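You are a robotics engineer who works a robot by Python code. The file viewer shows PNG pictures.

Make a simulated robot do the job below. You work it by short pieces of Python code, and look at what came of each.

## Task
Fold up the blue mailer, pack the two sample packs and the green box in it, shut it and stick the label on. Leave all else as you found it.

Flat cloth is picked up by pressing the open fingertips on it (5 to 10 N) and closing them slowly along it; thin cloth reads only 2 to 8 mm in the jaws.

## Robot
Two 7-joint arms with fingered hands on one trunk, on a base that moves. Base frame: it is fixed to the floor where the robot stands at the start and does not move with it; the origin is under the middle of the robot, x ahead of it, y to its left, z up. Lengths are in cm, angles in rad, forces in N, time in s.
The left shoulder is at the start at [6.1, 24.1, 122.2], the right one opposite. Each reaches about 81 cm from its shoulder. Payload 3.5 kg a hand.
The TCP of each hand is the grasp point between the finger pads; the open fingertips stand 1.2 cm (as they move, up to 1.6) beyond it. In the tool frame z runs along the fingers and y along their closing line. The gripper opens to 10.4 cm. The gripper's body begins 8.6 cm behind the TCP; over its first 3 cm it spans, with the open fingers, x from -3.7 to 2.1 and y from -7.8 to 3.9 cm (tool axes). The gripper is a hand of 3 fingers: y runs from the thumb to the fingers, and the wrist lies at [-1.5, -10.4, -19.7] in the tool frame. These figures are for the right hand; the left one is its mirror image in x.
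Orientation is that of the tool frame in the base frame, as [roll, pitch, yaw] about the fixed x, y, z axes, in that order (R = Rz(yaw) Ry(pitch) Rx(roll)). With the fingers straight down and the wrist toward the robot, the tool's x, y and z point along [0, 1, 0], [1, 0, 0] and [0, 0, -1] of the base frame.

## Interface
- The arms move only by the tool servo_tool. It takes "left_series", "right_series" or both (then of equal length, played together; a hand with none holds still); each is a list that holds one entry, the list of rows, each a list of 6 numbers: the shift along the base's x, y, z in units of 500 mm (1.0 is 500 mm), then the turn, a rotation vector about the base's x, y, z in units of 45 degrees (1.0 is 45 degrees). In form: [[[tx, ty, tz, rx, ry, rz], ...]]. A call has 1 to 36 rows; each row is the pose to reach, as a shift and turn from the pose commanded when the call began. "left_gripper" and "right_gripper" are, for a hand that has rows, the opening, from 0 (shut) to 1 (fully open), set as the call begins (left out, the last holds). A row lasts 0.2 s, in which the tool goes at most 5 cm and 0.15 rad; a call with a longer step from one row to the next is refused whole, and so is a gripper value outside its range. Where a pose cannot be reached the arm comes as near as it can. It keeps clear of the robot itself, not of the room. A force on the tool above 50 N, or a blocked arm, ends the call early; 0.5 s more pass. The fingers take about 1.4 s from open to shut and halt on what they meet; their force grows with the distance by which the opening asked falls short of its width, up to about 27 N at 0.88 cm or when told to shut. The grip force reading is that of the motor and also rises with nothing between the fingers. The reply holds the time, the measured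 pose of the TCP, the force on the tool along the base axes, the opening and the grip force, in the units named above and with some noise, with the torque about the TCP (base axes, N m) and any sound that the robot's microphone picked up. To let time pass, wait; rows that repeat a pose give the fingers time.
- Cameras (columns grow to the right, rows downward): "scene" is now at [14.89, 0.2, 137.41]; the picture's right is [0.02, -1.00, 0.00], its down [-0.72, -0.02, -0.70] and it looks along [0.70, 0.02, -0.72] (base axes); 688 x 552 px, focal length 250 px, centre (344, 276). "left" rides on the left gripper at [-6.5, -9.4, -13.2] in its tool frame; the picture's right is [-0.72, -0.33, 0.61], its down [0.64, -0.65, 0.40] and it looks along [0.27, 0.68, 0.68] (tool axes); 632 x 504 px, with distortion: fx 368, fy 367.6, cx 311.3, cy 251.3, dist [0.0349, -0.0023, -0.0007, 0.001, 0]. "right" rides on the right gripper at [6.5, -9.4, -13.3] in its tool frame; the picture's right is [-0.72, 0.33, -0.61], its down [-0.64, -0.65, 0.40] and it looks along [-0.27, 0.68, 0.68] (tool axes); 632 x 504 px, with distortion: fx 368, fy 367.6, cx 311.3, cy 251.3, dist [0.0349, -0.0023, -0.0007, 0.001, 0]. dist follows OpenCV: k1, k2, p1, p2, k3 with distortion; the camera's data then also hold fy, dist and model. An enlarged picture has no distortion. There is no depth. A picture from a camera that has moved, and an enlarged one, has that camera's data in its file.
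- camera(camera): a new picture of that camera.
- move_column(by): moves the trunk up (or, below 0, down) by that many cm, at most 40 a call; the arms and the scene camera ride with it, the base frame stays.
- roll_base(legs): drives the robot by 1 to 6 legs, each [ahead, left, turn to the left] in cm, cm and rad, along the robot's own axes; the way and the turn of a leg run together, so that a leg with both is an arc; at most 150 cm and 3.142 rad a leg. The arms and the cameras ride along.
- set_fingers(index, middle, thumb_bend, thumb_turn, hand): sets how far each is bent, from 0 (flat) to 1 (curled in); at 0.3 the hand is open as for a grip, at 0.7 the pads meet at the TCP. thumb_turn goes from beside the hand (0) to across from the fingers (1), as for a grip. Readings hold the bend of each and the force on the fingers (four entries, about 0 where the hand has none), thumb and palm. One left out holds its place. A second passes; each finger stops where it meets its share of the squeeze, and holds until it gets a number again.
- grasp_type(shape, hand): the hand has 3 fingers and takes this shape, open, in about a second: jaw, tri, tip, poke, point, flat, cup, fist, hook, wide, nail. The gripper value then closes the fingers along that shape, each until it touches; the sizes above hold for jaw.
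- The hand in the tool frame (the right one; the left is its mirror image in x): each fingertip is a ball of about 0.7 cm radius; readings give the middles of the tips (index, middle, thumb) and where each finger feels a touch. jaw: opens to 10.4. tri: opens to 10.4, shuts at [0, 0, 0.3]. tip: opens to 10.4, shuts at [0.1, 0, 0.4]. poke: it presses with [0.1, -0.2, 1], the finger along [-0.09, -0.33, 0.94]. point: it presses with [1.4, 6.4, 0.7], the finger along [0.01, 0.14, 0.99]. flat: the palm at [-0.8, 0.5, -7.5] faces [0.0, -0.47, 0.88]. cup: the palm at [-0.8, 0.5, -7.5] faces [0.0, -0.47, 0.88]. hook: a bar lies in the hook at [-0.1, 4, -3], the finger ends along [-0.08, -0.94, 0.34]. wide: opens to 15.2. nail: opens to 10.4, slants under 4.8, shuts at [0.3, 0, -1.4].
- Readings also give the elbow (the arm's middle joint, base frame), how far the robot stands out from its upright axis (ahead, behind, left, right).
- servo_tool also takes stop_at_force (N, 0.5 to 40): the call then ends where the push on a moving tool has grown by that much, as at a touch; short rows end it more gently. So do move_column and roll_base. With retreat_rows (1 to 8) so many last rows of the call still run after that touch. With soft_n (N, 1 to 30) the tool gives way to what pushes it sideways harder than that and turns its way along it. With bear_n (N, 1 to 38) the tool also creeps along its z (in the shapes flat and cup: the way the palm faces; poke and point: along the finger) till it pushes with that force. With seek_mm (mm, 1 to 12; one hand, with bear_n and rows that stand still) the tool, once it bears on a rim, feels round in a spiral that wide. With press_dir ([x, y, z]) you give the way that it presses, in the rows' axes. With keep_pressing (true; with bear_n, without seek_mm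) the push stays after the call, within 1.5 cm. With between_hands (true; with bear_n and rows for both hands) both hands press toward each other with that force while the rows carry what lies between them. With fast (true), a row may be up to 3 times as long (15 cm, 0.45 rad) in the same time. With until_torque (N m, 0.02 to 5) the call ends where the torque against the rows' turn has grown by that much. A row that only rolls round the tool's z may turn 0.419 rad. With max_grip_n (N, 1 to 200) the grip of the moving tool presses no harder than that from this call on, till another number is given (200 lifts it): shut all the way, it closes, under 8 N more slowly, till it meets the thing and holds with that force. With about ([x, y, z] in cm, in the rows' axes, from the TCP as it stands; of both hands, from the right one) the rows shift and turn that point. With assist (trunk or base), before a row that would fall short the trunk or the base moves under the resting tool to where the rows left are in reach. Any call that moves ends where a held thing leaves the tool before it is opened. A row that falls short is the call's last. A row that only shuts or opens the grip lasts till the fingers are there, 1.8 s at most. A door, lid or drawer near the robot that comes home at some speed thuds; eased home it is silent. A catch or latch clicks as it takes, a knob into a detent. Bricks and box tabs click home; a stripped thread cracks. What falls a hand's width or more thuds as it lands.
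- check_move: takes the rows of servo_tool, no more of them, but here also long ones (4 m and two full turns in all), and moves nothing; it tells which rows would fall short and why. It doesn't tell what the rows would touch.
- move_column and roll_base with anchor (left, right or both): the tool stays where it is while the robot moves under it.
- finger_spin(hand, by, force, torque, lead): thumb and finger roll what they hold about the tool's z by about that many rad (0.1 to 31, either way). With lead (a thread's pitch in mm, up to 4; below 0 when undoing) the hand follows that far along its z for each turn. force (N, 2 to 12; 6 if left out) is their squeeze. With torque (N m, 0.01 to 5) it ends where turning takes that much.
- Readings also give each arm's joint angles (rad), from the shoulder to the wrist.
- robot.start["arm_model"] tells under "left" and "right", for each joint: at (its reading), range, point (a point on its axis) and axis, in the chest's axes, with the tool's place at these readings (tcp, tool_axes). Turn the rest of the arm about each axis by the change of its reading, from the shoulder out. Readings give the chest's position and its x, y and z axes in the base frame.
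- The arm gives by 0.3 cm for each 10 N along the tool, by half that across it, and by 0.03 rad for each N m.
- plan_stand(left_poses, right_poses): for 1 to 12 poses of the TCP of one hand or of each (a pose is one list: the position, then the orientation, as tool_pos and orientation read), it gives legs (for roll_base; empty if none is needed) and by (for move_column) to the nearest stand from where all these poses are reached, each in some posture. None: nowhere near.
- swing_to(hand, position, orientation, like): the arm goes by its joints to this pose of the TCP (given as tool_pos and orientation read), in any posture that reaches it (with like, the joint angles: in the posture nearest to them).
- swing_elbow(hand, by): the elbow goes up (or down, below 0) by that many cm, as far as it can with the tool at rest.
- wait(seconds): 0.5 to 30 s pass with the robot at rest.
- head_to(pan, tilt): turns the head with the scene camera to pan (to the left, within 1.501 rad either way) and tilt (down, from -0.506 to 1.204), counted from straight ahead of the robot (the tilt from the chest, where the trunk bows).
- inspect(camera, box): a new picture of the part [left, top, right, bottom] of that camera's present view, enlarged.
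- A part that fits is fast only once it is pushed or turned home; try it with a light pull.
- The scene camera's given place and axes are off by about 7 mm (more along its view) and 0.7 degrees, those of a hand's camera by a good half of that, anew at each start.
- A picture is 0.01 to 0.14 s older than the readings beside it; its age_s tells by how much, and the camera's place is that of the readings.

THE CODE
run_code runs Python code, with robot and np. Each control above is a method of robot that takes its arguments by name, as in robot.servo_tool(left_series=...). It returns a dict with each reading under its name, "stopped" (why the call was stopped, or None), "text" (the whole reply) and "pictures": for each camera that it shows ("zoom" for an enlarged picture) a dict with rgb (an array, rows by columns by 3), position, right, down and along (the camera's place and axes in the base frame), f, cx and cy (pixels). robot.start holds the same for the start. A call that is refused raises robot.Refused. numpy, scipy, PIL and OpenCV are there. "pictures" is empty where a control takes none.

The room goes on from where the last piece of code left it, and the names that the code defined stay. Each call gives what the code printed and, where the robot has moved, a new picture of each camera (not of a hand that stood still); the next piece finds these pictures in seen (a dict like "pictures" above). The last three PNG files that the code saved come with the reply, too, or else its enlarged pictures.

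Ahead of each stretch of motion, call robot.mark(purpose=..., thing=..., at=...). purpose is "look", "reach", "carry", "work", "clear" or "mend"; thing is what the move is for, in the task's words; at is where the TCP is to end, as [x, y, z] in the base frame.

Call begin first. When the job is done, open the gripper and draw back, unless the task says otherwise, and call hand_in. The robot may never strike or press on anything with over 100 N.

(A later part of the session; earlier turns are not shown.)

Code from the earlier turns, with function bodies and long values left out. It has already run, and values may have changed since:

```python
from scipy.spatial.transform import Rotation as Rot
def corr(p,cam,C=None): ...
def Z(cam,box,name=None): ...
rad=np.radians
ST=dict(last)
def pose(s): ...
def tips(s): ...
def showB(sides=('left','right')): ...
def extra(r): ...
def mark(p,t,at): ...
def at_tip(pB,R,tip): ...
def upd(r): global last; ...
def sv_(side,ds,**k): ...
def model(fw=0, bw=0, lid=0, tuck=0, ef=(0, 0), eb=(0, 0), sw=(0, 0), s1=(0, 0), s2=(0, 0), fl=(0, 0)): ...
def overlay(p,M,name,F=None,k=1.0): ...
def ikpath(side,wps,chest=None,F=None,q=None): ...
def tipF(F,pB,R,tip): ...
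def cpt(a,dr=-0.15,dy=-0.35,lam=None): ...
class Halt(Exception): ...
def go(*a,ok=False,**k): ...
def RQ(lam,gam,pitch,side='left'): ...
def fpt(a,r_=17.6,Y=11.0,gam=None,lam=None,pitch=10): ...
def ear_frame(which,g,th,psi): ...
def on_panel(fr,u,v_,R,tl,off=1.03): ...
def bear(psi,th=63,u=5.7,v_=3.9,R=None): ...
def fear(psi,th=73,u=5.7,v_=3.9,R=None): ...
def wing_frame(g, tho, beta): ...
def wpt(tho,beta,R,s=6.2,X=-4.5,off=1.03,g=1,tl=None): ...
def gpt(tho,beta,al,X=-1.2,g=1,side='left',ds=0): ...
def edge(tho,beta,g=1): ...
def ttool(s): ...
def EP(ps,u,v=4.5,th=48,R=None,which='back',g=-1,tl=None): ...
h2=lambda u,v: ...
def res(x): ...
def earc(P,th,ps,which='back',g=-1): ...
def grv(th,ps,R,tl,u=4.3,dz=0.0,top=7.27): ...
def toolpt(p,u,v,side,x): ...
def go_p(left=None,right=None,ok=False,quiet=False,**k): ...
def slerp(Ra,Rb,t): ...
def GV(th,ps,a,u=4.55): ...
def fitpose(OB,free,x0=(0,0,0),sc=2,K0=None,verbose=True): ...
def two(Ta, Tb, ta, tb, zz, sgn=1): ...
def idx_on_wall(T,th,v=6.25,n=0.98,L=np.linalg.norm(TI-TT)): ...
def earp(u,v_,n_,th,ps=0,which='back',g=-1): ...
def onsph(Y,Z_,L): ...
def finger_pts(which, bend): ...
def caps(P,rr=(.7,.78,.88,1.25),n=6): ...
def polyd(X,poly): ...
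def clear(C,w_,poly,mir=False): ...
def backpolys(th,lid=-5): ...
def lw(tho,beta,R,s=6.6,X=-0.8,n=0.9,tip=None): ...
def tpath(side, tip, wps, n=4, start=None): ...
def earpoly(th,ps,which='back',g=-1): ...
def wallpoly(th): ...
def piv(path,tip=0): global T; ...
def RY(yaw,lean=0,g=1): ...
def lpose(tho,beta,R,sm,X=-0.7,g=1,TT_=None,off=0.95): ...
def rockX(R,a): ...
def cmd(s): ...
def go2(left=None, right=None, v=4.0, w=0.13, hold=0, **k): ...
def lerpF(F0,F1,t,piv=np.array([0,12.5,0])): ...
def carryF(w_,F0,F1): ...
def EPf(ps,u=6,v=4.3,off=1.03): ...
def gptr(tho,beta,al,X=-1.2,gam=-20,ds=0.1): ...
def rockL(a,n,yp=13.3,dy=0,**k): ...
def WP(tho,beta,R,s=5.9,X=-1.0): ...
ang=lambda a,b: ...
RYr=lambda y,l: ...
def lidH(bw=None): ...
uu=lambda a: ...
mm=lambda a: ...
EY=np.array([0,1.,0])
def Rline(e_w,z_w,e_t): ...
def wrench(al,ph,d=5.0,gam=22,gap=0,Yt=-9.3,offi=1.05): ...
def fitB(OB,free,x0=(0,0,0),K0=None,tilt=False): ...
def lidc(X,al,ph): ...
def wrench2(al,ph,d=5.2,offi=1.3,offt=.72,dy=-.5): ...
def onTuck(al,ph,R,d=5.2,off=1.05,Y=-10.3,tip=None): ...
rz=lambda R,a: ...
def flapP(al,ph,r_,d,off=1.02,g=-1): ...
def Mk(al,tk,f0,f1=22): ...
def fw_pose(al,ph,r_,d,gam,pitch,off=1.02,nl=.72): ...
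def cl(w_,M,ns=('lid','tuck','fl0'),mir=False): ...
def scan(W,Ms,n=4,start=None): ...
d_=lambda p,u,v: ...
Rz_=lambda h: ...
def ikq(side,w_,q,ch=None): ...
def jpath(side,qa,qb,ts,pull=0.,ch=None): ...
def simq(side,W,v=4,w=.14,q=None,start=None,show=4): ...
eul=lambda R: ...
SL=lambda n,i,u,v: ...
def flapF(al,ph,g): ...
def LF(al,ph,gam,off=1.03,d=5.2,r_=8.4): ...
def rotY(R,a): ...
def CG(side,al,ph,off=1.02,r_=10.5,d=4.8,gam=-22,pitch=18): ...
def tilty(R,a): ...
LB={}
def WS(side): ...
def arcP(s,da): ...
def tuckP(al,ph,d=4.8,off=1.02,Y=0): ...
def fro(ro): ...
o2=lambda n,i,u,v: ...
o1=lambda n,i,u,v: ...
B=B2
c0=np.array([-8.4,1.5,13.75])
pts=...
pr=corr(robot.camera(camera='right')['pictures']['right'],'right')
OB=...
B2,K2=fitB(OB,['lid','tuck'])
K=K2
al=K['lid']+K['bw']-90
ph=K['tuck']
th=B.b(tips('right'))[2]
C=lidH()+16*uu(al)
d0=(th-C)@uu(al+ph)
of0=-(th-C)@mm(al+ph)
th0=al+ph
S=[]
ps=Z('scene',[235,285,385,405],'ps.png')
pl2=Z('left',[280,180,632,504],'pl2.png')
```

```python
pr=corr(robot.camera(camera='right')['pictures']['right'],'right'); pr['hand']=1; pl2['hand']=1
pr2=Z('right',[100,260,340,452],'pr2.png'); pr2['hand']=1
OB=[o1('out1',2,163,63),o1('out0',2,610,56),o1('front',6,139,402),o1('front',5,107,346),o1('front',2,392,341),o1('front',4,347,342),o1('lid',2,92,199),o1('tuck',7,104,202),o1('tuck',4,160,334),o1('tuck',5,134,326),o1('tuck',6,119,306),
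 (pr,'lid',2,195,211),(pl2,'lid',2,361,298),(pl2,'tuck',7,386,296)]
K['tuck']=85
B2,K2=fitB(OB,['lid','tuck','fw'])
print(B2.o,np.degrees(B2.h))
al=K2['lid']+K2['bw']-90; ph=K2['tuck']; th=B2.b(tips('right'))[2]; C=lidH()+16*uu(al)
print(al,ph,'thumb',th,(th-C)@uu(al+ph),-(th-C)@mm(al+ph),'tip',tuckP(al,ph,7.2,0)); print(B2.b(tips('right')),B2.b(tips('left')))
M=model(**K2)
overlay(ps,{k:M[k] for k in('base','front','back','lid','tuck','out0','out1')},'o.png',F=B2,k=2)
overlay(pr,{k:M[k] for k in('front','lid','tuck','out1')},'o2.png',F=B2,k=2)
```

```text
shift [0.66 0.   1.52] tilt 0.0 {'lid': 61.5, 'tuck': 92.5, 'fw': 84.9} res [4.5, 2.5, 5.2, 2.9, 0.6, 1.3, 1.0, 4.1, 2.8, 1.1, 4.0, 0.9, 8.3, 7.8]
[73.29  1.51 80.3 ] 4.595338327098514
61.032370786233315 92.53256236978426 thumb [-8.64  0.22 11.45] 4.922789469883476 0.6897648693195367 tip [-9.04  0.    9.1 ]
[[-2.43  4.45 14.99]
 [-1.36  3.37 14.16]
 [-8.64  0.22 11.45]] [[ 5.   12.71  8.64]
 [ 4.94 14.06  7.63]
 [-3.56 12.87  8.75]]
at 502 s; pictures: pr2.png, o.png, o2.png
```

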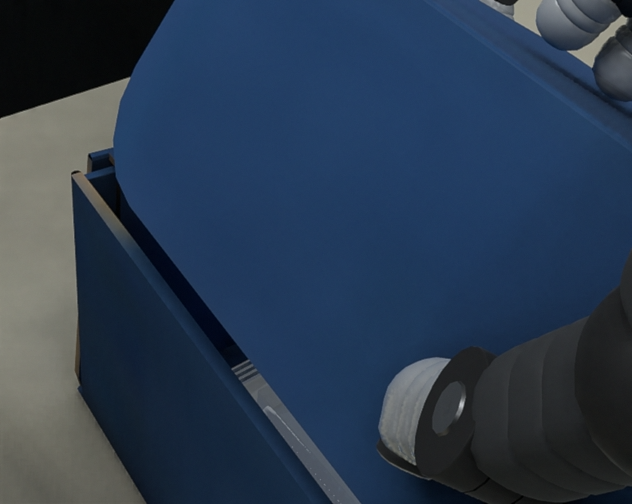

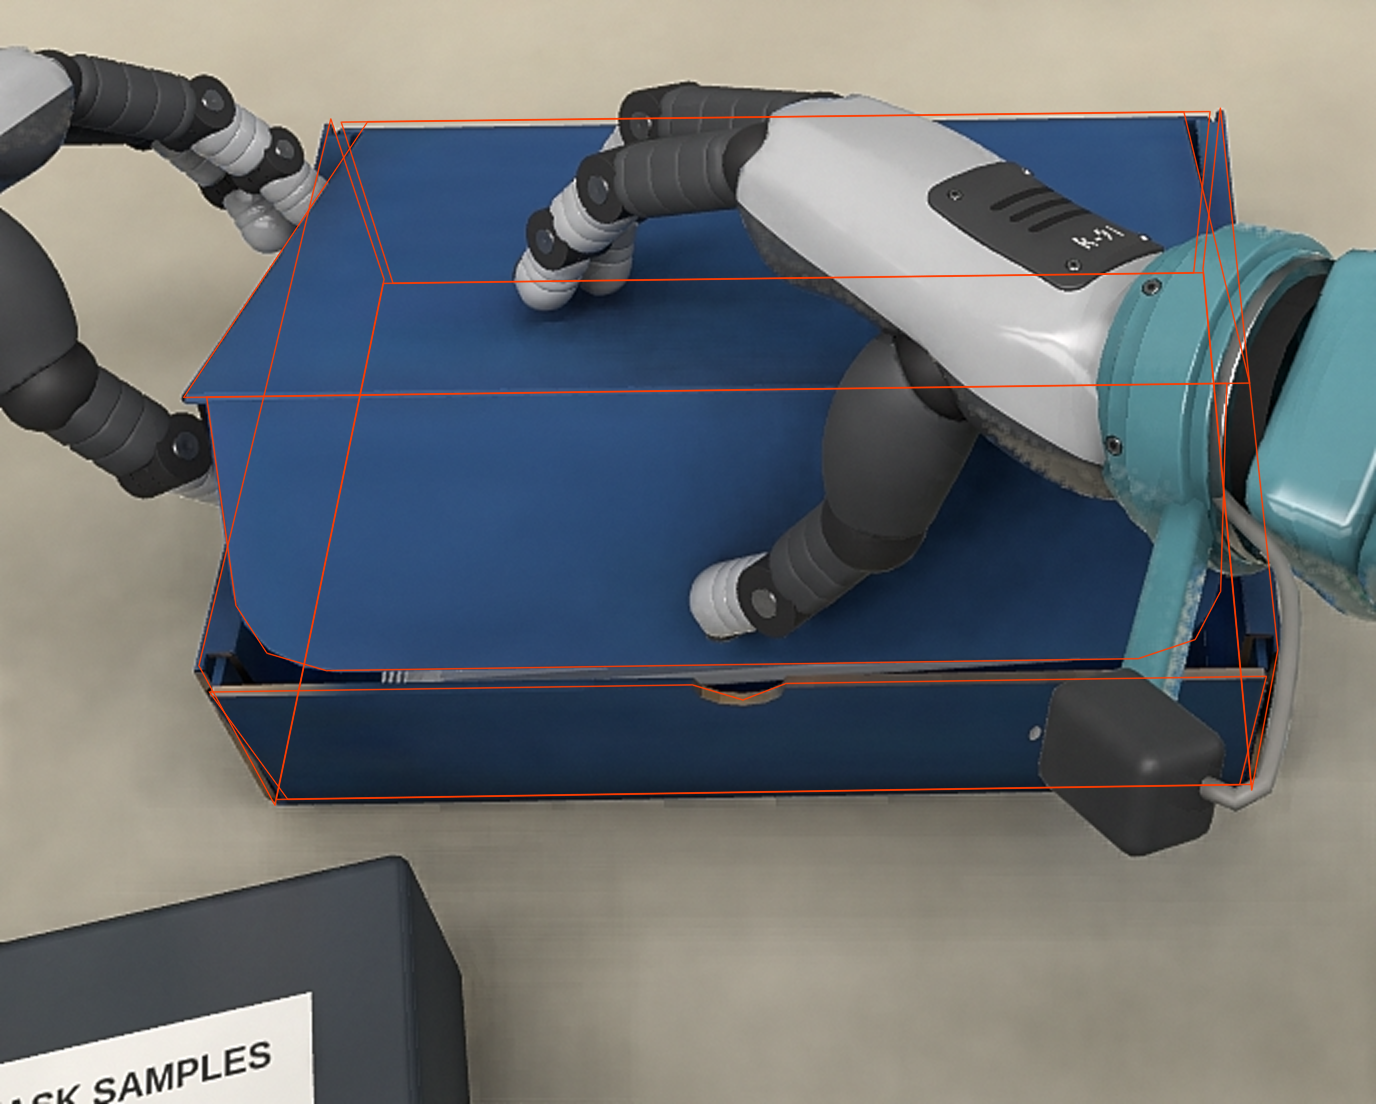

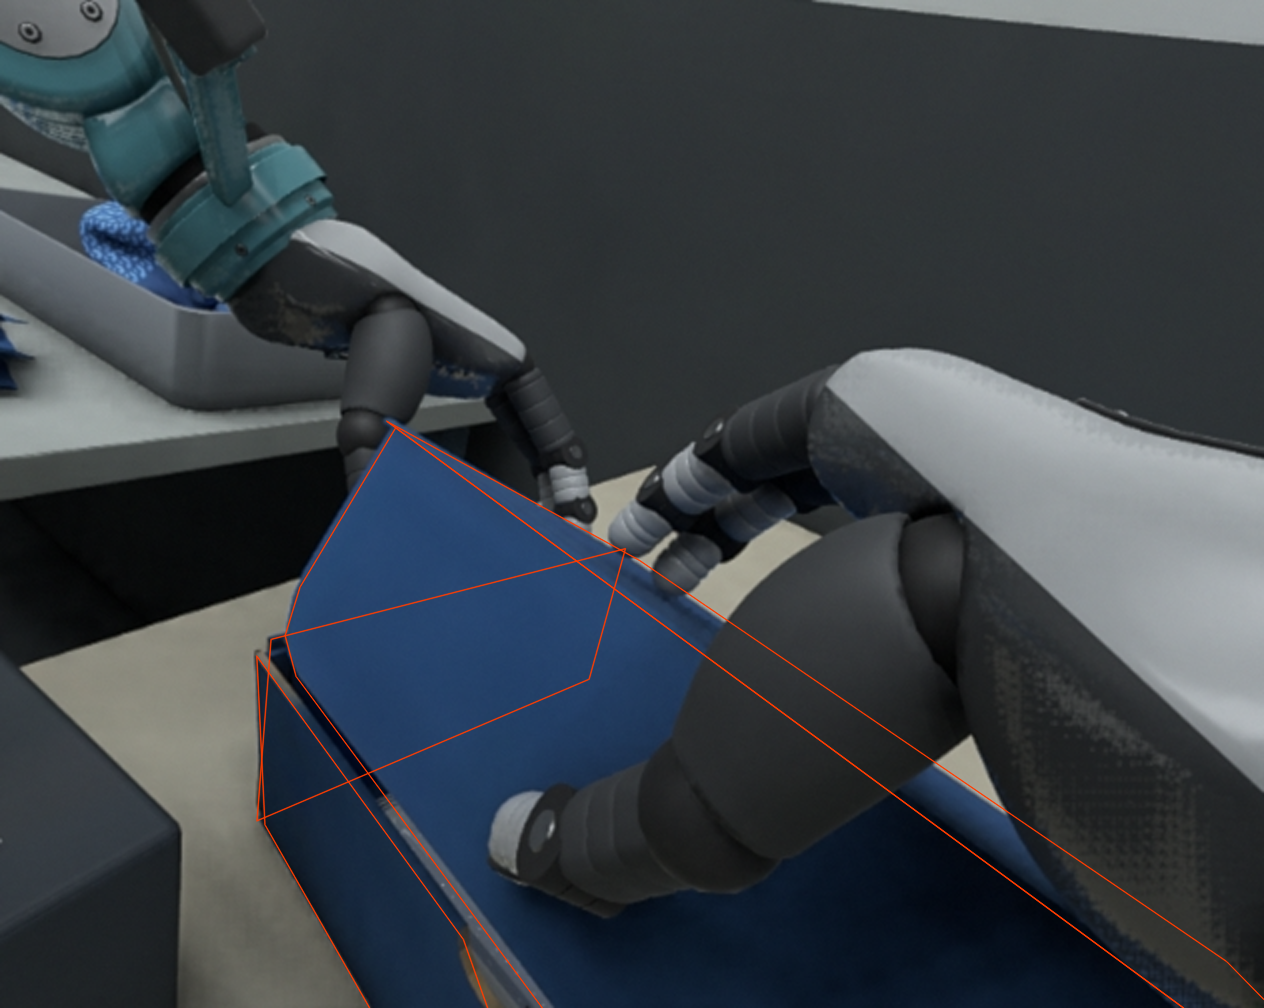

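```python
B=B2;K=K2
p0,R0=pose('right'); tt=ttool('right')[2]; th=B.b(tips('right'))[2]
def rel(side,Ws):
    # rows as changes from the measured pose, so the present load offset is kept
    p0,R0=pose(side); return [list((p-p0)/50)+list(Rot.from_matrix(R@R0.T).as_rotvec()/(np.pi/4)) for p,R in Ws]
def srv(side,Ws,**k):
    r=upd(robot.servo_tool(**{side+'_series':[rel(side,Ws)]},**k)); extra(r); showB([side]); print('touch',ST[side+'_touch']); return r
Ws=[at_tip(tuckP(a,p_,4.92-0.7*rad(p_-ph),.69,th[1]),rotY(R0,a-al),tt) for a,p_ in[(61,95.5),(61.2,98.5),(61.7,101),(62.6,102.5),(63.5,103),(64,103),(64,103)]]
print(B.b(np.array([w[0]+w[1]@tt for w in Ws])).round(2))
mark('work','tuck the flap in behind the front wall',Ws[-1][0])
r=srv('right',Ws); showB(['left'])
ps=Z('scene',[235,285,385,405],'ps.png')
pr2=Z('right',[100,260,340,452],'pr2.png'); pr2['hand']=1
```

```text
[[-8.41  0.22 11.35]
 [-8.18  0.22 11.2 ]
 [-8.01  0.22 10.99]
 [-7.94  0.22 10.7 ]
 [-7.94  0.22 10.44]
 [-7.96  0.22 10.3 ]
 [-7.96  0.22 10.3 ]]
  > right joints allow a turn about the tool's z of: [1.396, -4.363]
right B [-4.64  1.86 12.56] tips [[-1.8, 4.35, 14.25], [-0.69, 3.27, 13.48], [-7.8, 0.21, 10.58]] F [-3.6, 0.1, 2.2] open 6.6 g 0.0 ff [0.0, 0.0, 0.1, 0.0, 4.2, 0.0] elb [50.58, -41.35, 100.12] q [0.675, 0.459, -1.117, 1.918, 0.454, -0.548, 0.813]
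touch [None, None, [-0.39, -3.76, 0.38]]
left B [ 0.73 13.25  8.77] tips [[4.92, 12.72, 8.61], [4.99, 14.08, 7.59], [-3.6, 12.84, 8.81]] F [1.4, 1.0, 16.5] open 7.07 g 0.1 ff [2.9, 0.1, 0.0, 0.0, 15.4, 0.0] elb [34.62, 32.45, 97.55] q [0.154, 0.543, -0.12, 1.96, 0.859, -1.068, 0.611]
at 503 s; pictures: scene, right, ps.png, pr2.png
```

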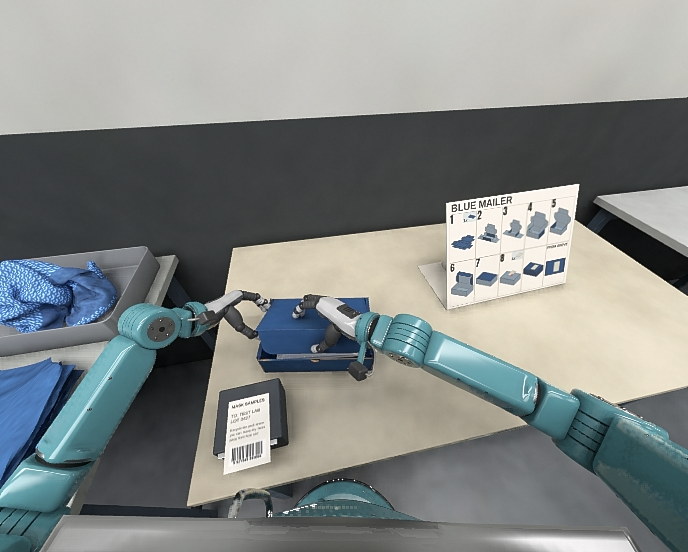

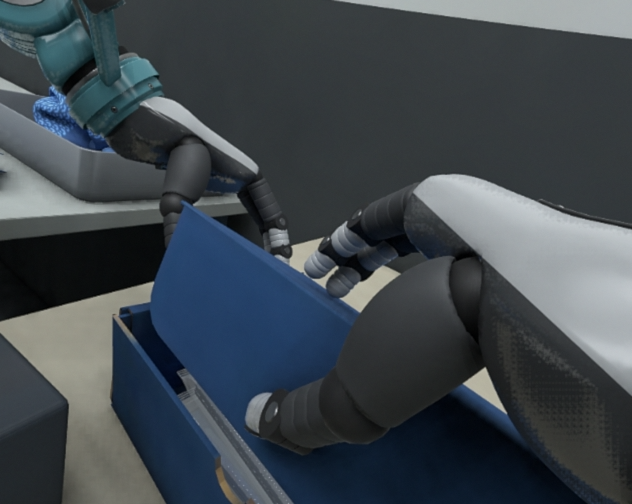

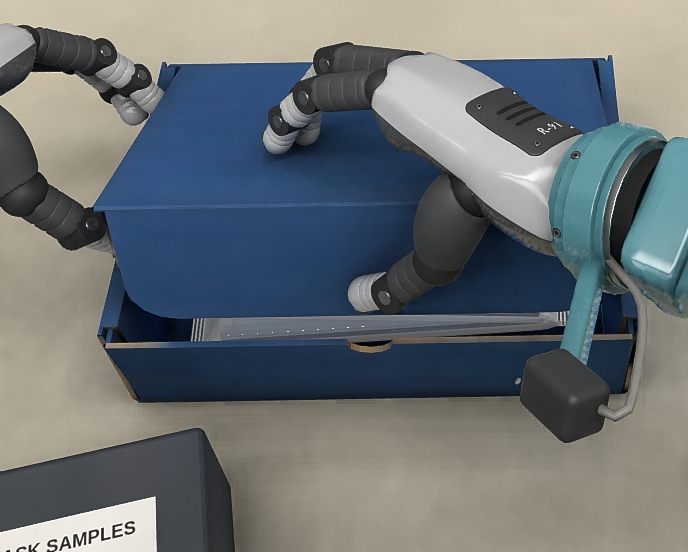

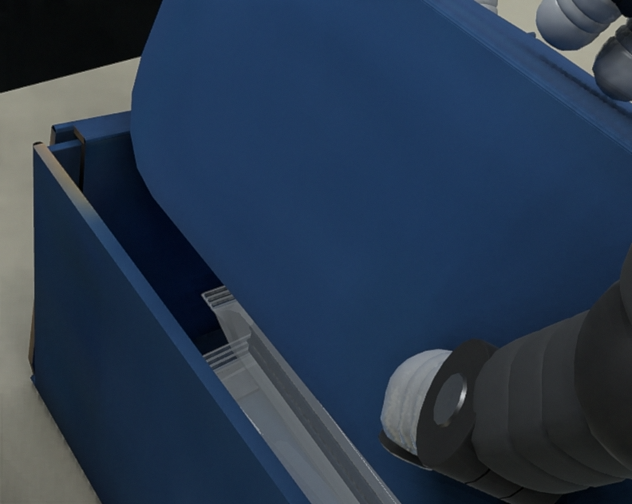

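```python
pr=corr(seen['right'],'right'); pr['hand']=1
OB=[o1('out1',2,163,63),o1('out0',2,610,56),o1('front',6,139,402),o1('front',5,107,346),o1('front',2,392,341),o1('front',4,347,342),o1('lid',2,93,210),o1('tuck',7,104,212),o1('tuck',4,172,318),o1('tuck',5,146,313),o1('tuck',6,131,298),(pr,'lid',2,183,203)]
K['tuck']=105
B2,K2=fitB(OB,['lid','tuck']); K=K2
al=K['lid']+K['bw']-90; ph=K['tuck']; th=B.b(tips('right'))[2]; C=lidH()+16*uu(al); d0=(th-C)@uu(al+ph); of0=-(th-C)@mm(al+ph)
print(al,ph,d0,of0,tuckP(al,ph,7.2,0))
assert 60<al<66 and 100<ph<115
p0,R0=pose('right'); tt=ttool('right')[2]
Ws=[at_tip(tuckP(al+(71.5-al)*t,ph+(101-ph)*t,d0,of0,th[1]*(1-t)+.2*t),rotY(R0,(71.5-al)*t*1.15),tt) for t in[.12,.3,.5,.7,.88,1,1]]
print(B.b(np.array([w[0]+w[1]@tt for w in Ws])).round(2)); print(cl(Ws[-1],Mk(71.5,101,90,90),('lid','tuck','front')))
mark('work','tuck the flap in behind the front wall',Ws[-1][0])
r=srv('right',Ws); showB(['left'])
ps=Z('scene',[235,285,385,405],'ps.png')
pl2=Z('left',[280,180,632,504],'pl2.png')
```

```text
shift [-0.02 -0.    0.24] tilt 0.0 {'lid': 63.6, 'tuck': 104.5} res [3.0, 2.8, 5.0, 2.7, 1.7, 0.9, 1.6, 0.9, 2.1, 1.8, 5.2, 2.0]
63.09162610164458 104.47801289549739 4.725674471457474 0.6948526140695978 [-7.65  0.    8.01]
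[[-7.87  0.21 10.31]
 [-7.98  0.21  9.9 ]
 [-8.09  0.21  9.44]
 [-8.19  0.2   8.98]
 [-8.27  0.2   8.56]
 [-8.31  0.2   8.28]
 [-8.31  0.2   8.28]]
{'lid': [0.6, 0.3, 1.5, 1.5], 'tuck': [3.0, 4.0, -0.2, 1.5], 'front': [7.1, 7.7, 0.4, 2.0]}
  > right joints allow a turn about the tool's z of: [0.873, -5.236]
right B [-5.36  1.97 10.82] tips [[-2.85, 4.47, 12.96], [-1.62, 3.39, 12.4], [-8.3, 0.22, 8.22]] F [-3.6, -1.2, 3.1] open 6.73 g 0.1 ff [0.1, 0.0, 0.1, 0.0, 3.1, 0.0] elb [47.26, -41.02, 98.12] q [0.539, 0.449, -1.086, 1.911, 0.244, -0.424, 0.747]
touch [None, None, [-0.43, -3.81, 0.49]]
left B [ 0.69 13.33  8.71] tips [[5.14, 12.83, 8.49], [4.96, 14.15, 7.55], [-3.65, 12.87, 8.67]] F [3.1, 1.3, 14.9] open 7.29 g 0.0 ff [2.6, 0.0, 0.0, 0.1, 15.6, 0.1] elb [34.62, 32.45, 97.55] q [0.155, 0.545, -0.12, 1.957, 0.859, -1.068, 0.609]
at 505 s; pictures: scene, right, ps.png, pl2.png
```

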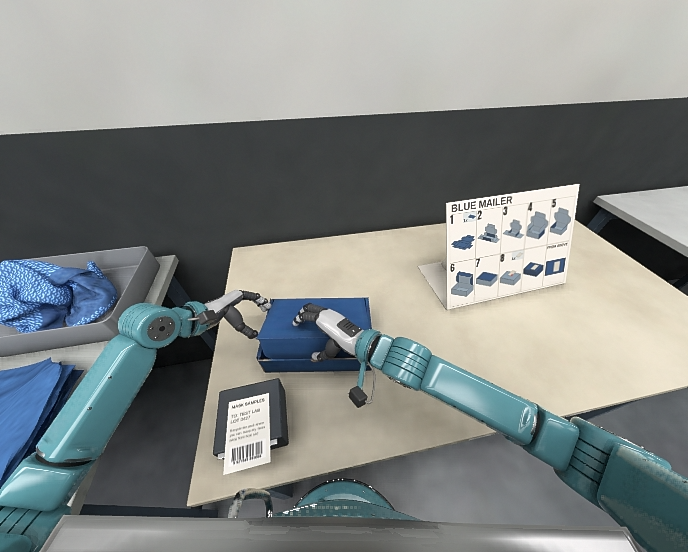

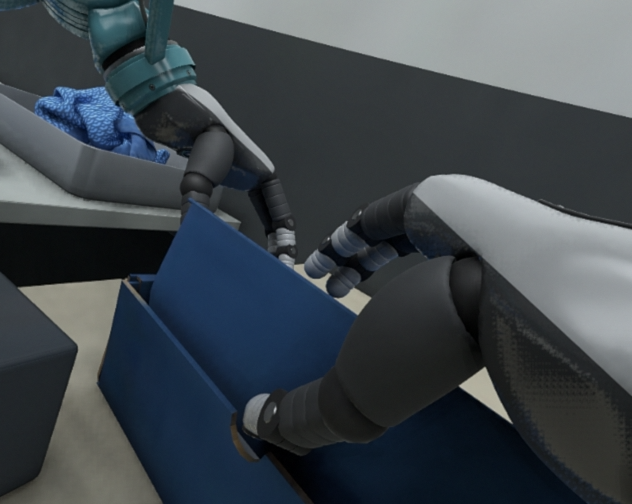

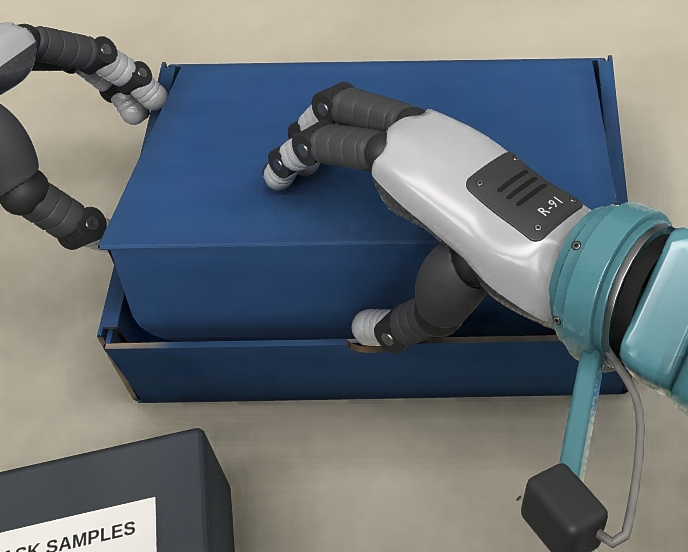

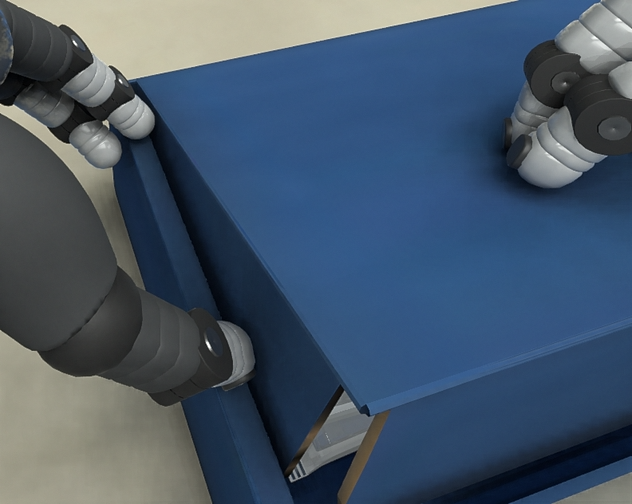

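```python
pr=corr(seen['right'],'right'); pr['hand']=1; pl2['hand']=1
OB=[o1('out1',2,163,63),o1('out0',2,610,56),o1('front',6,139,402),o1('front',5,107,346),o1('front',4,347,342),o1('lid',2,99,249),o1('tuck',7,110,251),(pr,'lid',2,191,203),(pl2,'lid',2,368,413)]
B2,K2=fitB(OB,['lid']); K=K2
al=K['lid']+K['bw']-90; print(al)
p0,R0=pose('right'); T=ttool('right'); tb=B.b(tips('right')); mid=(T[0]+T[1])/2
r0=((tb[0]+tb[1])/2-lidH())@uu(al); Y0=(tb[0][1]+tb[1][1])/2; print(r0,Y0,cl((p0,R0),Mk(al,100,90,90),('lid','tuck','front')))
def onlid(a,rot,r_,dn=0.0):
    R=rotY(R0,rot); X=lidH()+r_*uu(a)+Y0*EY-1.2*mm(a); w_=at_tip(X,R,mid)
    c=min(cl(w_,Mk(a,95,90,90),('lid',))['lid'][:2]); return (w_[0]+B.R@mm(a)*(c+dn),R)
SEQ=[(72,-2),(72.7,-7),(73.7,-13),(75.3,-20),(77.5,-27),(80.3,-33),(83.3,-38),(86,-41),(88.2,-42),(89.5,-42)]
Ws=[onlid(a,ro,r0+.04*i) for i,(a,ro) in enumerate(SEQ)]
for (a,ro),w_ in zip(SEQ,Ws): print(a,ro,B.b(w_[0]+T@w_[1].T).round(1).tolist(),cl(w_,Mk(a,94,90,90),('lid','tuck','front')))
ikpath('right',Ws[::3]); print(robot.check_move(right_series=[rel('right',Ws)])['text'][-300:])
```

```text
shift [-0.01  0.01  0.05] tilt 0.0 {'lid': 70.8} res [3.7, 2.2, 4.5, 3.2, 1.6, 0.1, 2.2, 2.3, 7.3]
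70.32842184827808
11.438128224020709 3.9287527599072405 {'lid': [0.5, 0.2, 1.4, 1.5], 'tuck': [2.9, 3.8, -0.5, 1.4], 'front': [7.3, 7.8, 0.5, 1.9]}
72 -2 [[-3.0, 4.5, 12.5], [-1.8, 3.4, 11.9], [-8.7, 0.2, 7.9]] {'lid': [0.3, 0.0, 1.4, 1.5], 'tuck': [2.9, 3.9, -0.7, 1.4], 'front': [6.8, 7.4, 0.1, 2.0]}
72.7 -7 [[-3.1, 4.5, 12.5], [-1.9, 3.4, 11.8], [-9.1, 0.2, 8.5]] {'lid': [0.5, 0.0, 1.5, 1.5], 'tuck': [3.1, 4.4, -0.1, 1.5], 'front': [6.8, 7.3, 0.5, 2.7]}
73.7 -13 [[-3.1, 4.5, 12.4], [-2.1, 3.4, 11.6], [-9.5, 0.2, 9.0]] {'lid': [0.6, -0.0, 1.7, 1.7], 'tuck': [3.2, 4.4, 0.5, 1.7], 'front': [6.7, 7.0, 1.0, 3.4]}
75.3 -20 [[-3.2, 4.5, 12.3], [-2.3, 3.4, 11.3], [-10.0, 0.2, 9.7]] {'lid': [0.8, -0.0, 1.8, 2.2], 'tuck': [3.3, 4.3, 1.0, 2.2], 'front': [6.6, 6.7, 1.6, 4.2]}
77.5 -27 [[-3.3, 4.5, 12.0], [-2.5, 3.4, 11.0], [-10.3, 0.2, 10.3]] {'lid': [0.9, -0.0, 1.7, 2.9], 'tuck': [3.4, 4.2, 1.5, 2.9], 'front': [6.3, 6.4, 2.3, 4.9]}
80.3 -33 [[-3.4, 4.5, 11.6], [-2.7, 3.4, 10.5], [-10.6, 0.2, 10.6]] {'lid': [1.1, -0.0, 1.8, 3.6], 'tuck': [3.6, 4.1, 1.8, 3.6], 'front': [6.0, 5.9, 2.6, 5.3]}
83.3 -38 [[-3.6, 4.5, 11.2], [-3.0, 3.4, 10.0], [-10.8, 0.2, 10.8]] {'lid': [1.3, 0.0, 2.1, 4.2], 'tuck': [3.7, 4.0, 2.1, 4.2], 'front': [5.6, 5.5, 2.8, 5.4]}
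86 -41 [[-3.7, 4.5, 10.6], [-3.1, 3.4, 9.4], [-10.9, 0.2, 10.6]] {'lid': [1.3, -0.0, 2.4, 4.7], 'tuck': [3.7, 3.9, 2.4, 4.7], 'front': [5.2, 5.1, 2.8, 5.3]}
88.2 -42 [[-3.8, 4.5, 10.3], [-3.3, 3.4, 9.0], [-11.0, 0.2, 10.4]] {'lid': [1.4, 0.0, 2.7, 5.0], 'tuck': [3.8, 3.8, 2.7, 5.0], 'front': [5.0, 4.9, 2.6, 5.1]}
89.5 -42 [[-3.9, 4.5, 10.0], [-3.4, 3.4, 8.8], [-11.1, 0.2, 10.1]] {'lid': [1.4, 0.0, 2.8, 5.1], 'tuck': [3.8, 3.8, 2.8, 5.1], 'front': [4.8, 4.8, 2.5, 4.9]}
tcp [-5.6  2.  10.4] err 0.0 0 q [ 0.55  0.45 -1.09  1.91  0.27 -0.44  0.76] elb [-29. -41.  18.] wr [-15. -16.  19.] d 38
tcp [-6.3  2.  11.1] err 0.0 0 q [ 0.69  0.46 -1.12  1.91  0.61 -0.62  0.83] elb [-26. -41.  20.] wr [-13. -16.  22.] d 38
tcp [-6.9  2.  11. ] err 0.0 0 q [ 0.78  0.44 -1.12  1.82  0.95 -0.75  0.84] elb [-24. -40.  21.] wr [ -9. -16.  24.] d 40
tcp [-7.2  2.  10.1] err 0.0 0 q [ 0.78  0.43 -1.13  1.78  1.02 -0.75  0.83] elb [-24. -40.  21.] wr [ -9. -16.  23.] d 41
every row is in reach
right fingertips at the last pose, as now bent (base frame): [[69.1, 5.7, 90.3], [69.6, 4.7, 89.0], [62.3, 0.9, 90.3]]
at 505 s; pictures: scene
```

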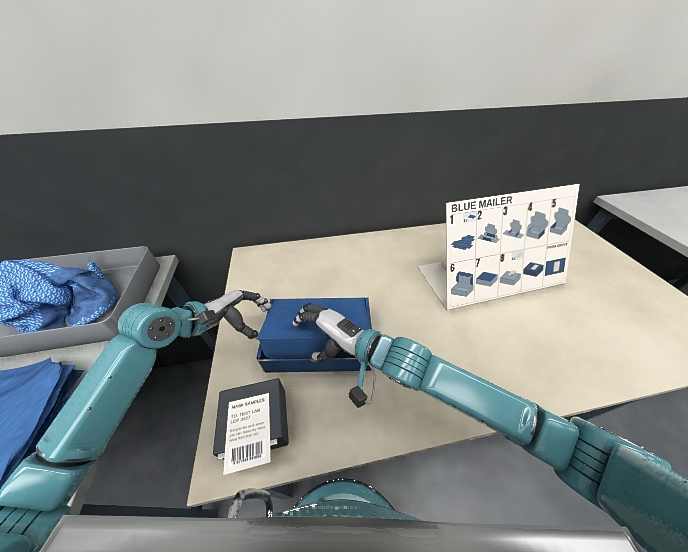

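```python
SEQ=[(71.3,-3.5),(72.3,-8),(73.7,-14),(75.3,-20),(77.5,-27),(80.3,-33),(83.3,-37),(86,-39),(88.2,-39.5),(89.5,-39.5),(89.5,-39.5)]
Ws=[onlid(a,ro,r0+.04*i) for i,(a,ro) in enumerate(SEQ)]
mark('work','shut the lid of the mailer',Ws[-1][0])
r=srv('right',Ws); showB(['left'])
ps=Z('scene',[235,285,385,405],'ps.png')
pl2=Z('left',[280,180,632,504],'pl2.png')
```

```text
> right joints allow a turn about the tool's z of: [2.967, -0.175]
right B [-7.26  1.96  9.71] tips [[-3.97, 4.47, 9.81], [-3.64, 3.29, 8.6], [-11.19, 0.21, 9.54]] F [0.2, -1.4, 3.0] open 6.57 g 0.1 ff [0.0, 3.0, 0.0, 0.0, 0.1, 0.0] elb [53.62, -40.74, 102.46] q [0.812, 0.456, -1.201, 1.796, 0.967, -0.674, 0.869]
touch [None, [-1.65, 3.65, 1.15], None]
left B [ 0.74 13.29  8.71] tips [[5.19, 12.79, 8.51], [5.02, 14.1, 7.57], [-3.83, 12.84, 8.66]] F [3.1, 1.4, 16.4] open 7.41 g 0.1 ff [3.3, 0.1, 0.0, 0.0, 12.8, 0.0] elb [35.02, 32.4, 97.39] q [0.155, 0.545, -0.12, 1.957, 0.86, -1.065, 0.607]
at 508 s; pictures: scene, right, ps.png, pl2.png
```

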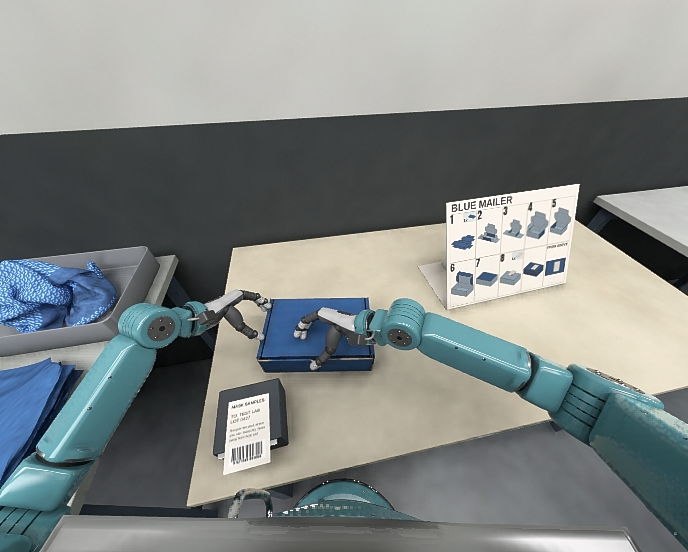

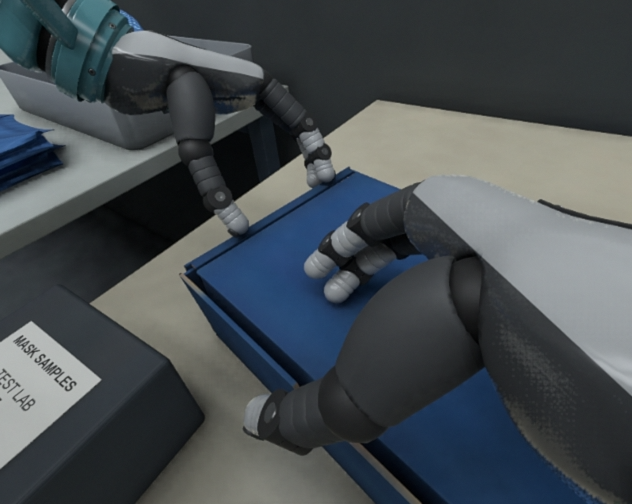

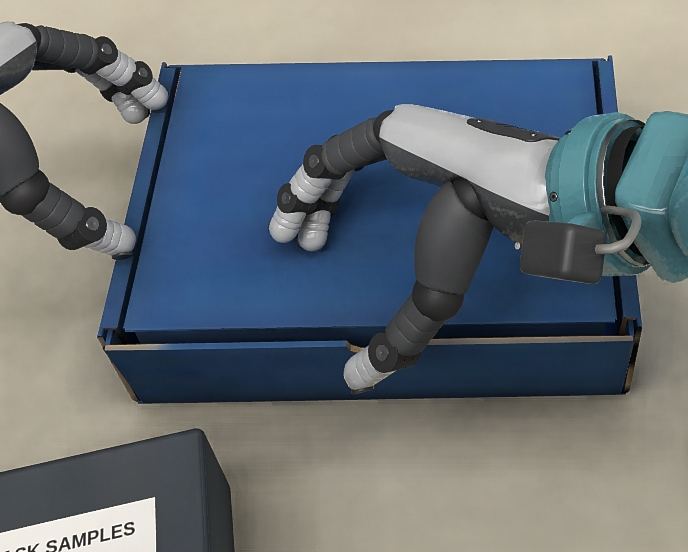

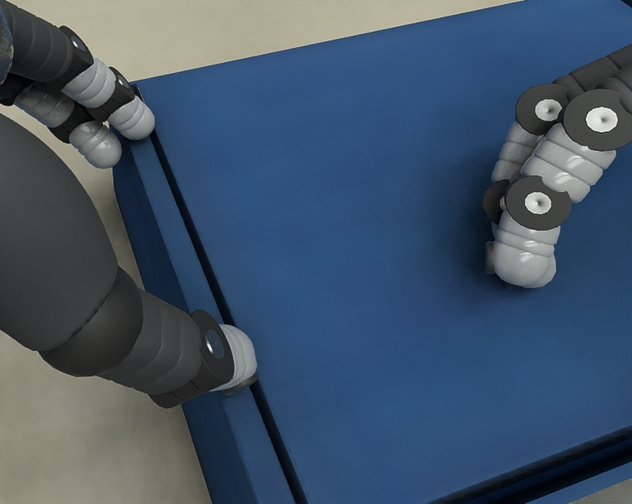

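```python
mark('work','press the lid of the mailer home',pose('right')[0]-[0,0,.5])
r=sv_('right',[[0,0,-.15],[0,0,-.3],[0,0,-.4],[0,0,-.4],[0,0,-.4]],bear_n=9,press_dir=[0,0,-1]); showB(['left'])
pl2=Z('left',[280,180,632,504],'pl2.png')
```

```text
> right joints allow a turn about the tool's z of: [2.967, -0.175]
right B [-7.13  1.89  9.28] tips [[-3.82, 4.38, 9.42], [-3.4, 3.26, 8.21], [-11.06, 0.15, 9.06]] F [-1.1, -3.7, 10.3] open 6.67 g 0.0 ff [0.0, 9.8, 0.0, 0.0, 0.0, 0.0] elb [53.31, -40.8, 102.15] q [0.801, 0.454, -1.204, 1.784, 0.962, -0.654, 0.857]
touch [None, [-1.48, 3.83, 1.18], None]
left B [ 0.72 13.27  8.7 ] tips [[5.16, 12.77, 8.5], [5.0, 14.08, 7.56], [-3.85, 12.82, 8.65]] F [4.4, 1.7, 15.1] open 7.34 g 0.1 ff [2.7, 0.0, 0.0, 0.1, 12.7, 0.0] elb [35.02, 32.4, 97.39] q [0.155, 0.543, -0.12, 1.957, 0.86, -1.065, 0.606]
at 509 s; pictures: scene, right, pl2.png
```

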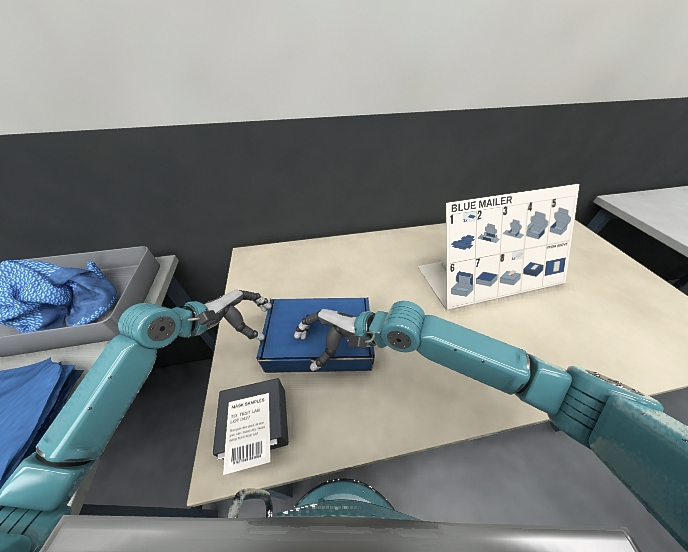

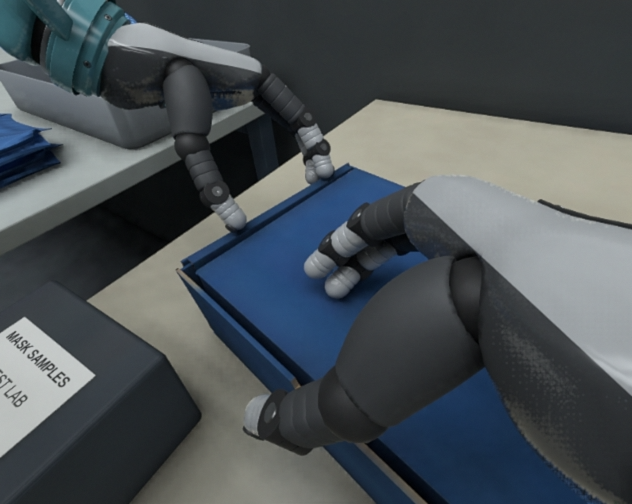

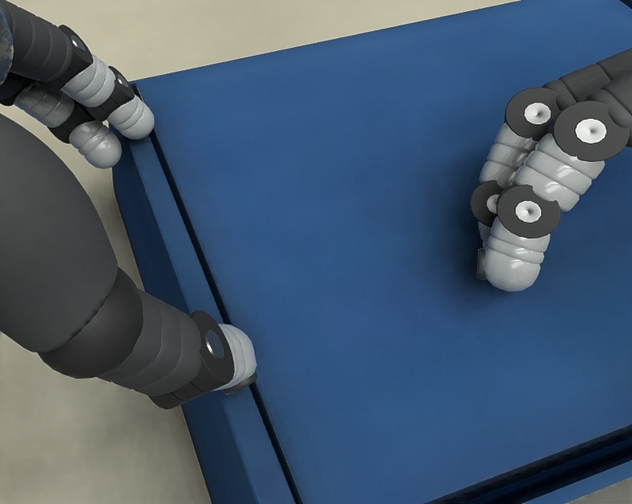

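```python
mark('clear','lid of the mailer',pose('right')[0]+[0,0,2])
r=sv_('right',[[0,0,.3],[0,0,.7],[0,0,1.2],[0,0,1.8],[0,0,2.3]])
ps=Z('scene',[235,285,385,405],'ps.png')
pl2=Z('left',[280,180,632,504],'pl2.png')
```

```text
> right joints allow a turn about the tool's z of: [3.142, -0.175]
right B [-7.21  2.04 11.36] tips [[-3.92, 4.56, 11.45], [-3.27, 3.56, 10.25], [-11.14, 0.29, 11.2]] F [0.7, 0.0, 0.4] open 6.8 g 0.0 ff [0.0, 0.1, 0.0, 0.0, 0.0, 0.0] elb [53.78, -40.97, 102.79] q [0.826, 0.459, -1.183, 1.833, 0.962, -0.717, 0.902]
touch None
at 511 s; pictures: scene, right, ps.png, pl2.png
```

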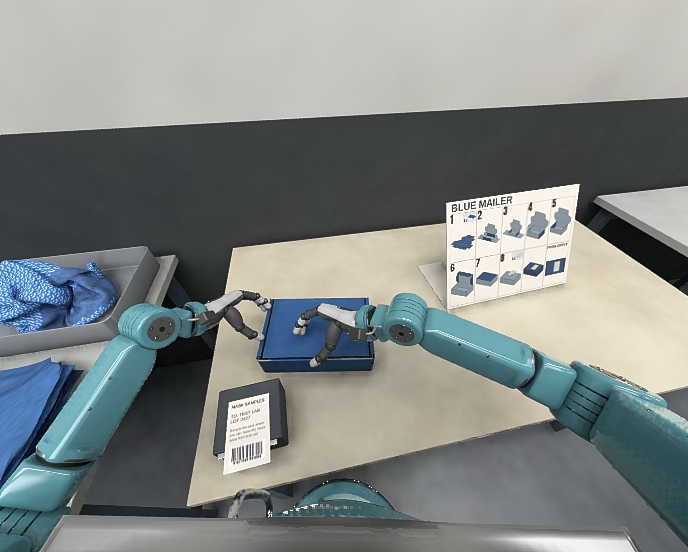

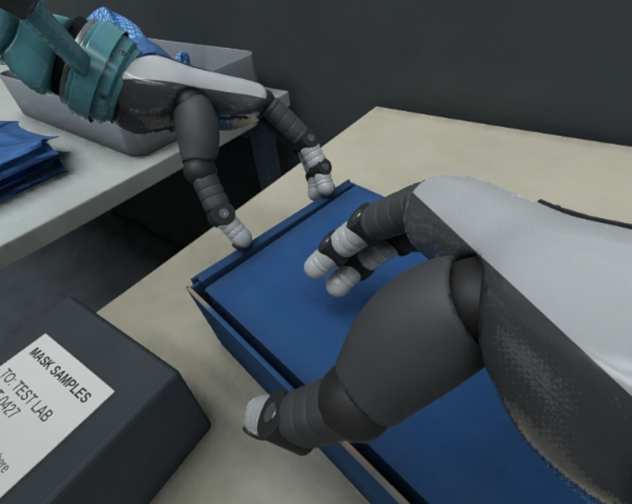

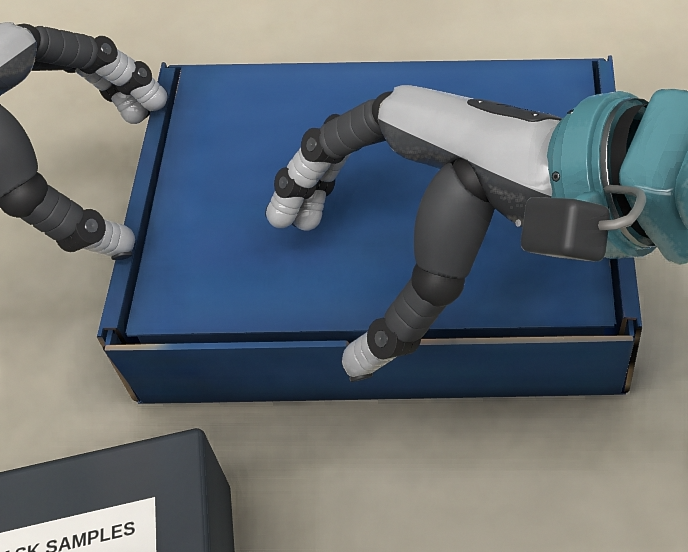

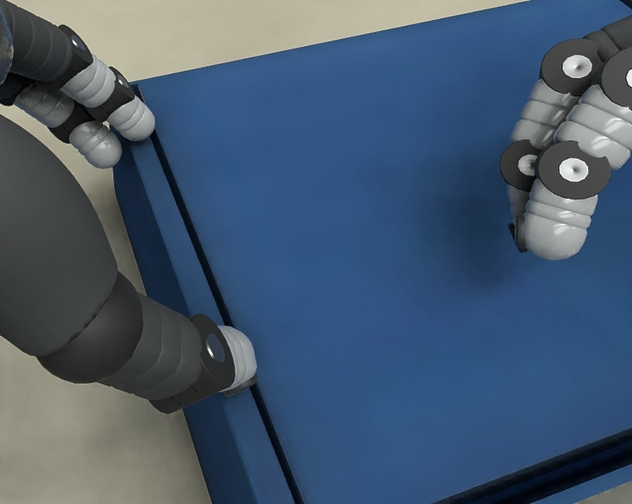

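```python
pa=Z('scene',[195,370,315,485],'pa.png')
pb=Z('scene',[205,435,285,485],'pb.png')
pc=Z('scene',[490,245,580,300],'pc.png')
print({k:ST[k] for k in ST if not k.startswith(('left','right','text'))})
print(LB)
```

```text
{'stopped': None, 'clock': 510.8, 'trunk travel left (down, up)': [-32.9, 42.5], 'robot x, y, heading': [26.97, -7.4, 0.055], 'stands out': [54.2, 24.0, 46.3, 41.8], 'chest position': [30.51, -7.17, 123.51], 'chest axes': [[0.9933, 0.0492, -0.1044], [-0.0494, 0.9988, 0.0004], [0.1043, 0.0048, 0.9945]], 'head pan, tilt': [0.023, 0.801], 'pictures': {}, 'stopped in row 2 (left hand)': 'the held thing left the tool; the commanded pose is now the measured one', 'stopped in row 1 (left hand)': 'the held thing left the tool; the commanded pose is now the measured one', 'stopped in row 7 (left hand)': "the force on the tool changed by as much as was asked; the commanded pose now lies on the row's line, as far along as the tool got", 'stopped in row 4 (left hand)': 'the held thing left the tool; the commanded pose is now the measured one', 'stopped in row 3 (right hand)': 'the held thing left the tool; the commanded pose is now the measured one', 'heard': 'click, click', 'the left wrist leant on something, up to 11 N': '', 'stopped in row 9 (right hand)': "the force on the tool changed by as much as was asked; the commanded pose now lies on the row's line, as far along as the tool got", 'the left wrist leant on something, up to 9 N': '', 'stopped in row 6 (left hand)': 'the held thing left the tool; the commanded pose is now the measured one'}
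{'far L': array([54.95, 16.25, 87.55]), 'far R': array([57.08,  9.03, 87.6 ]), 'near R': array([46.36,  5.79, 87.49]), 'near L': array([44.19, 12.92, 87.51]), 'bar R front': array([48.94,  5.39, 87.35]), 'bar R back': array([49.65,  5.57, 87.53]), 'disp far R': array([60.01,  7.85, 87.49])}
at 511 s; pictures: pa.png, pb.png, pc.png
```

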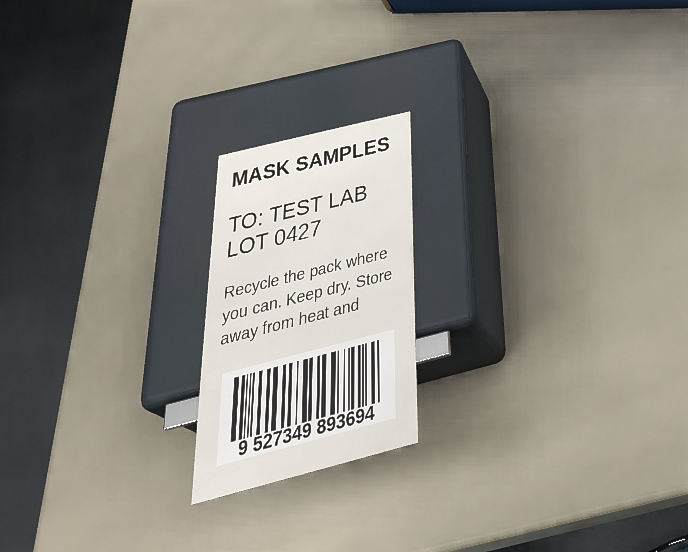

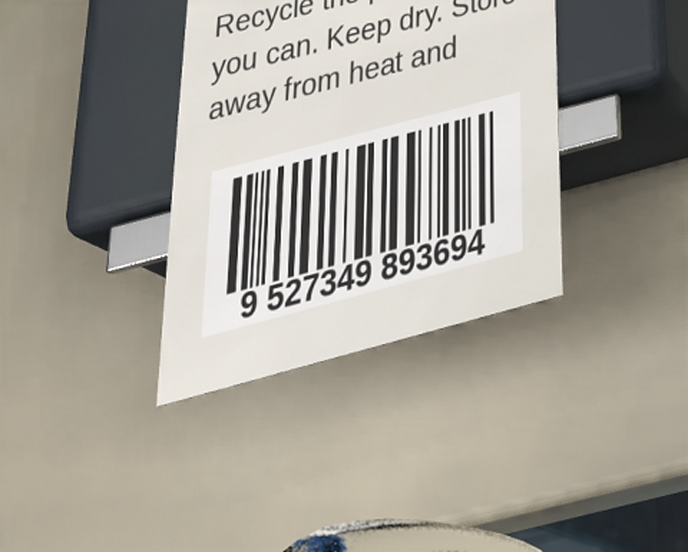

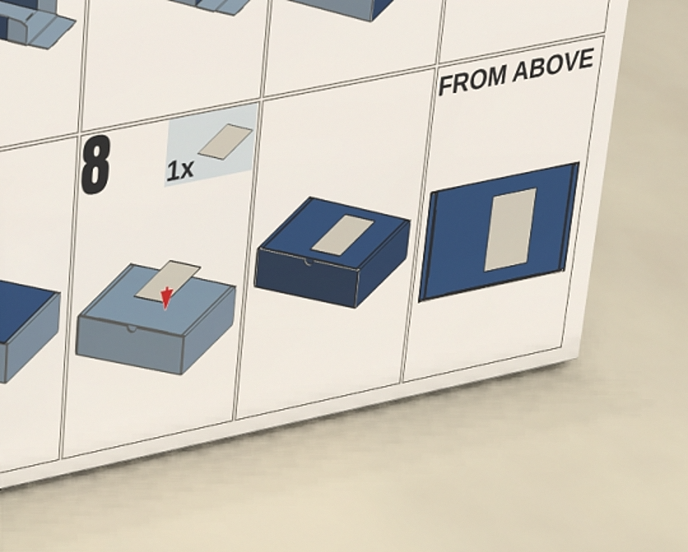

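```python
pc=Z('scene',[540,252,572,282],'pc.png')
pd=Z('scene',[518,256,548,280],'pd.png')
```

```text
at 511 s; pictures: pc.png, pd.png
```

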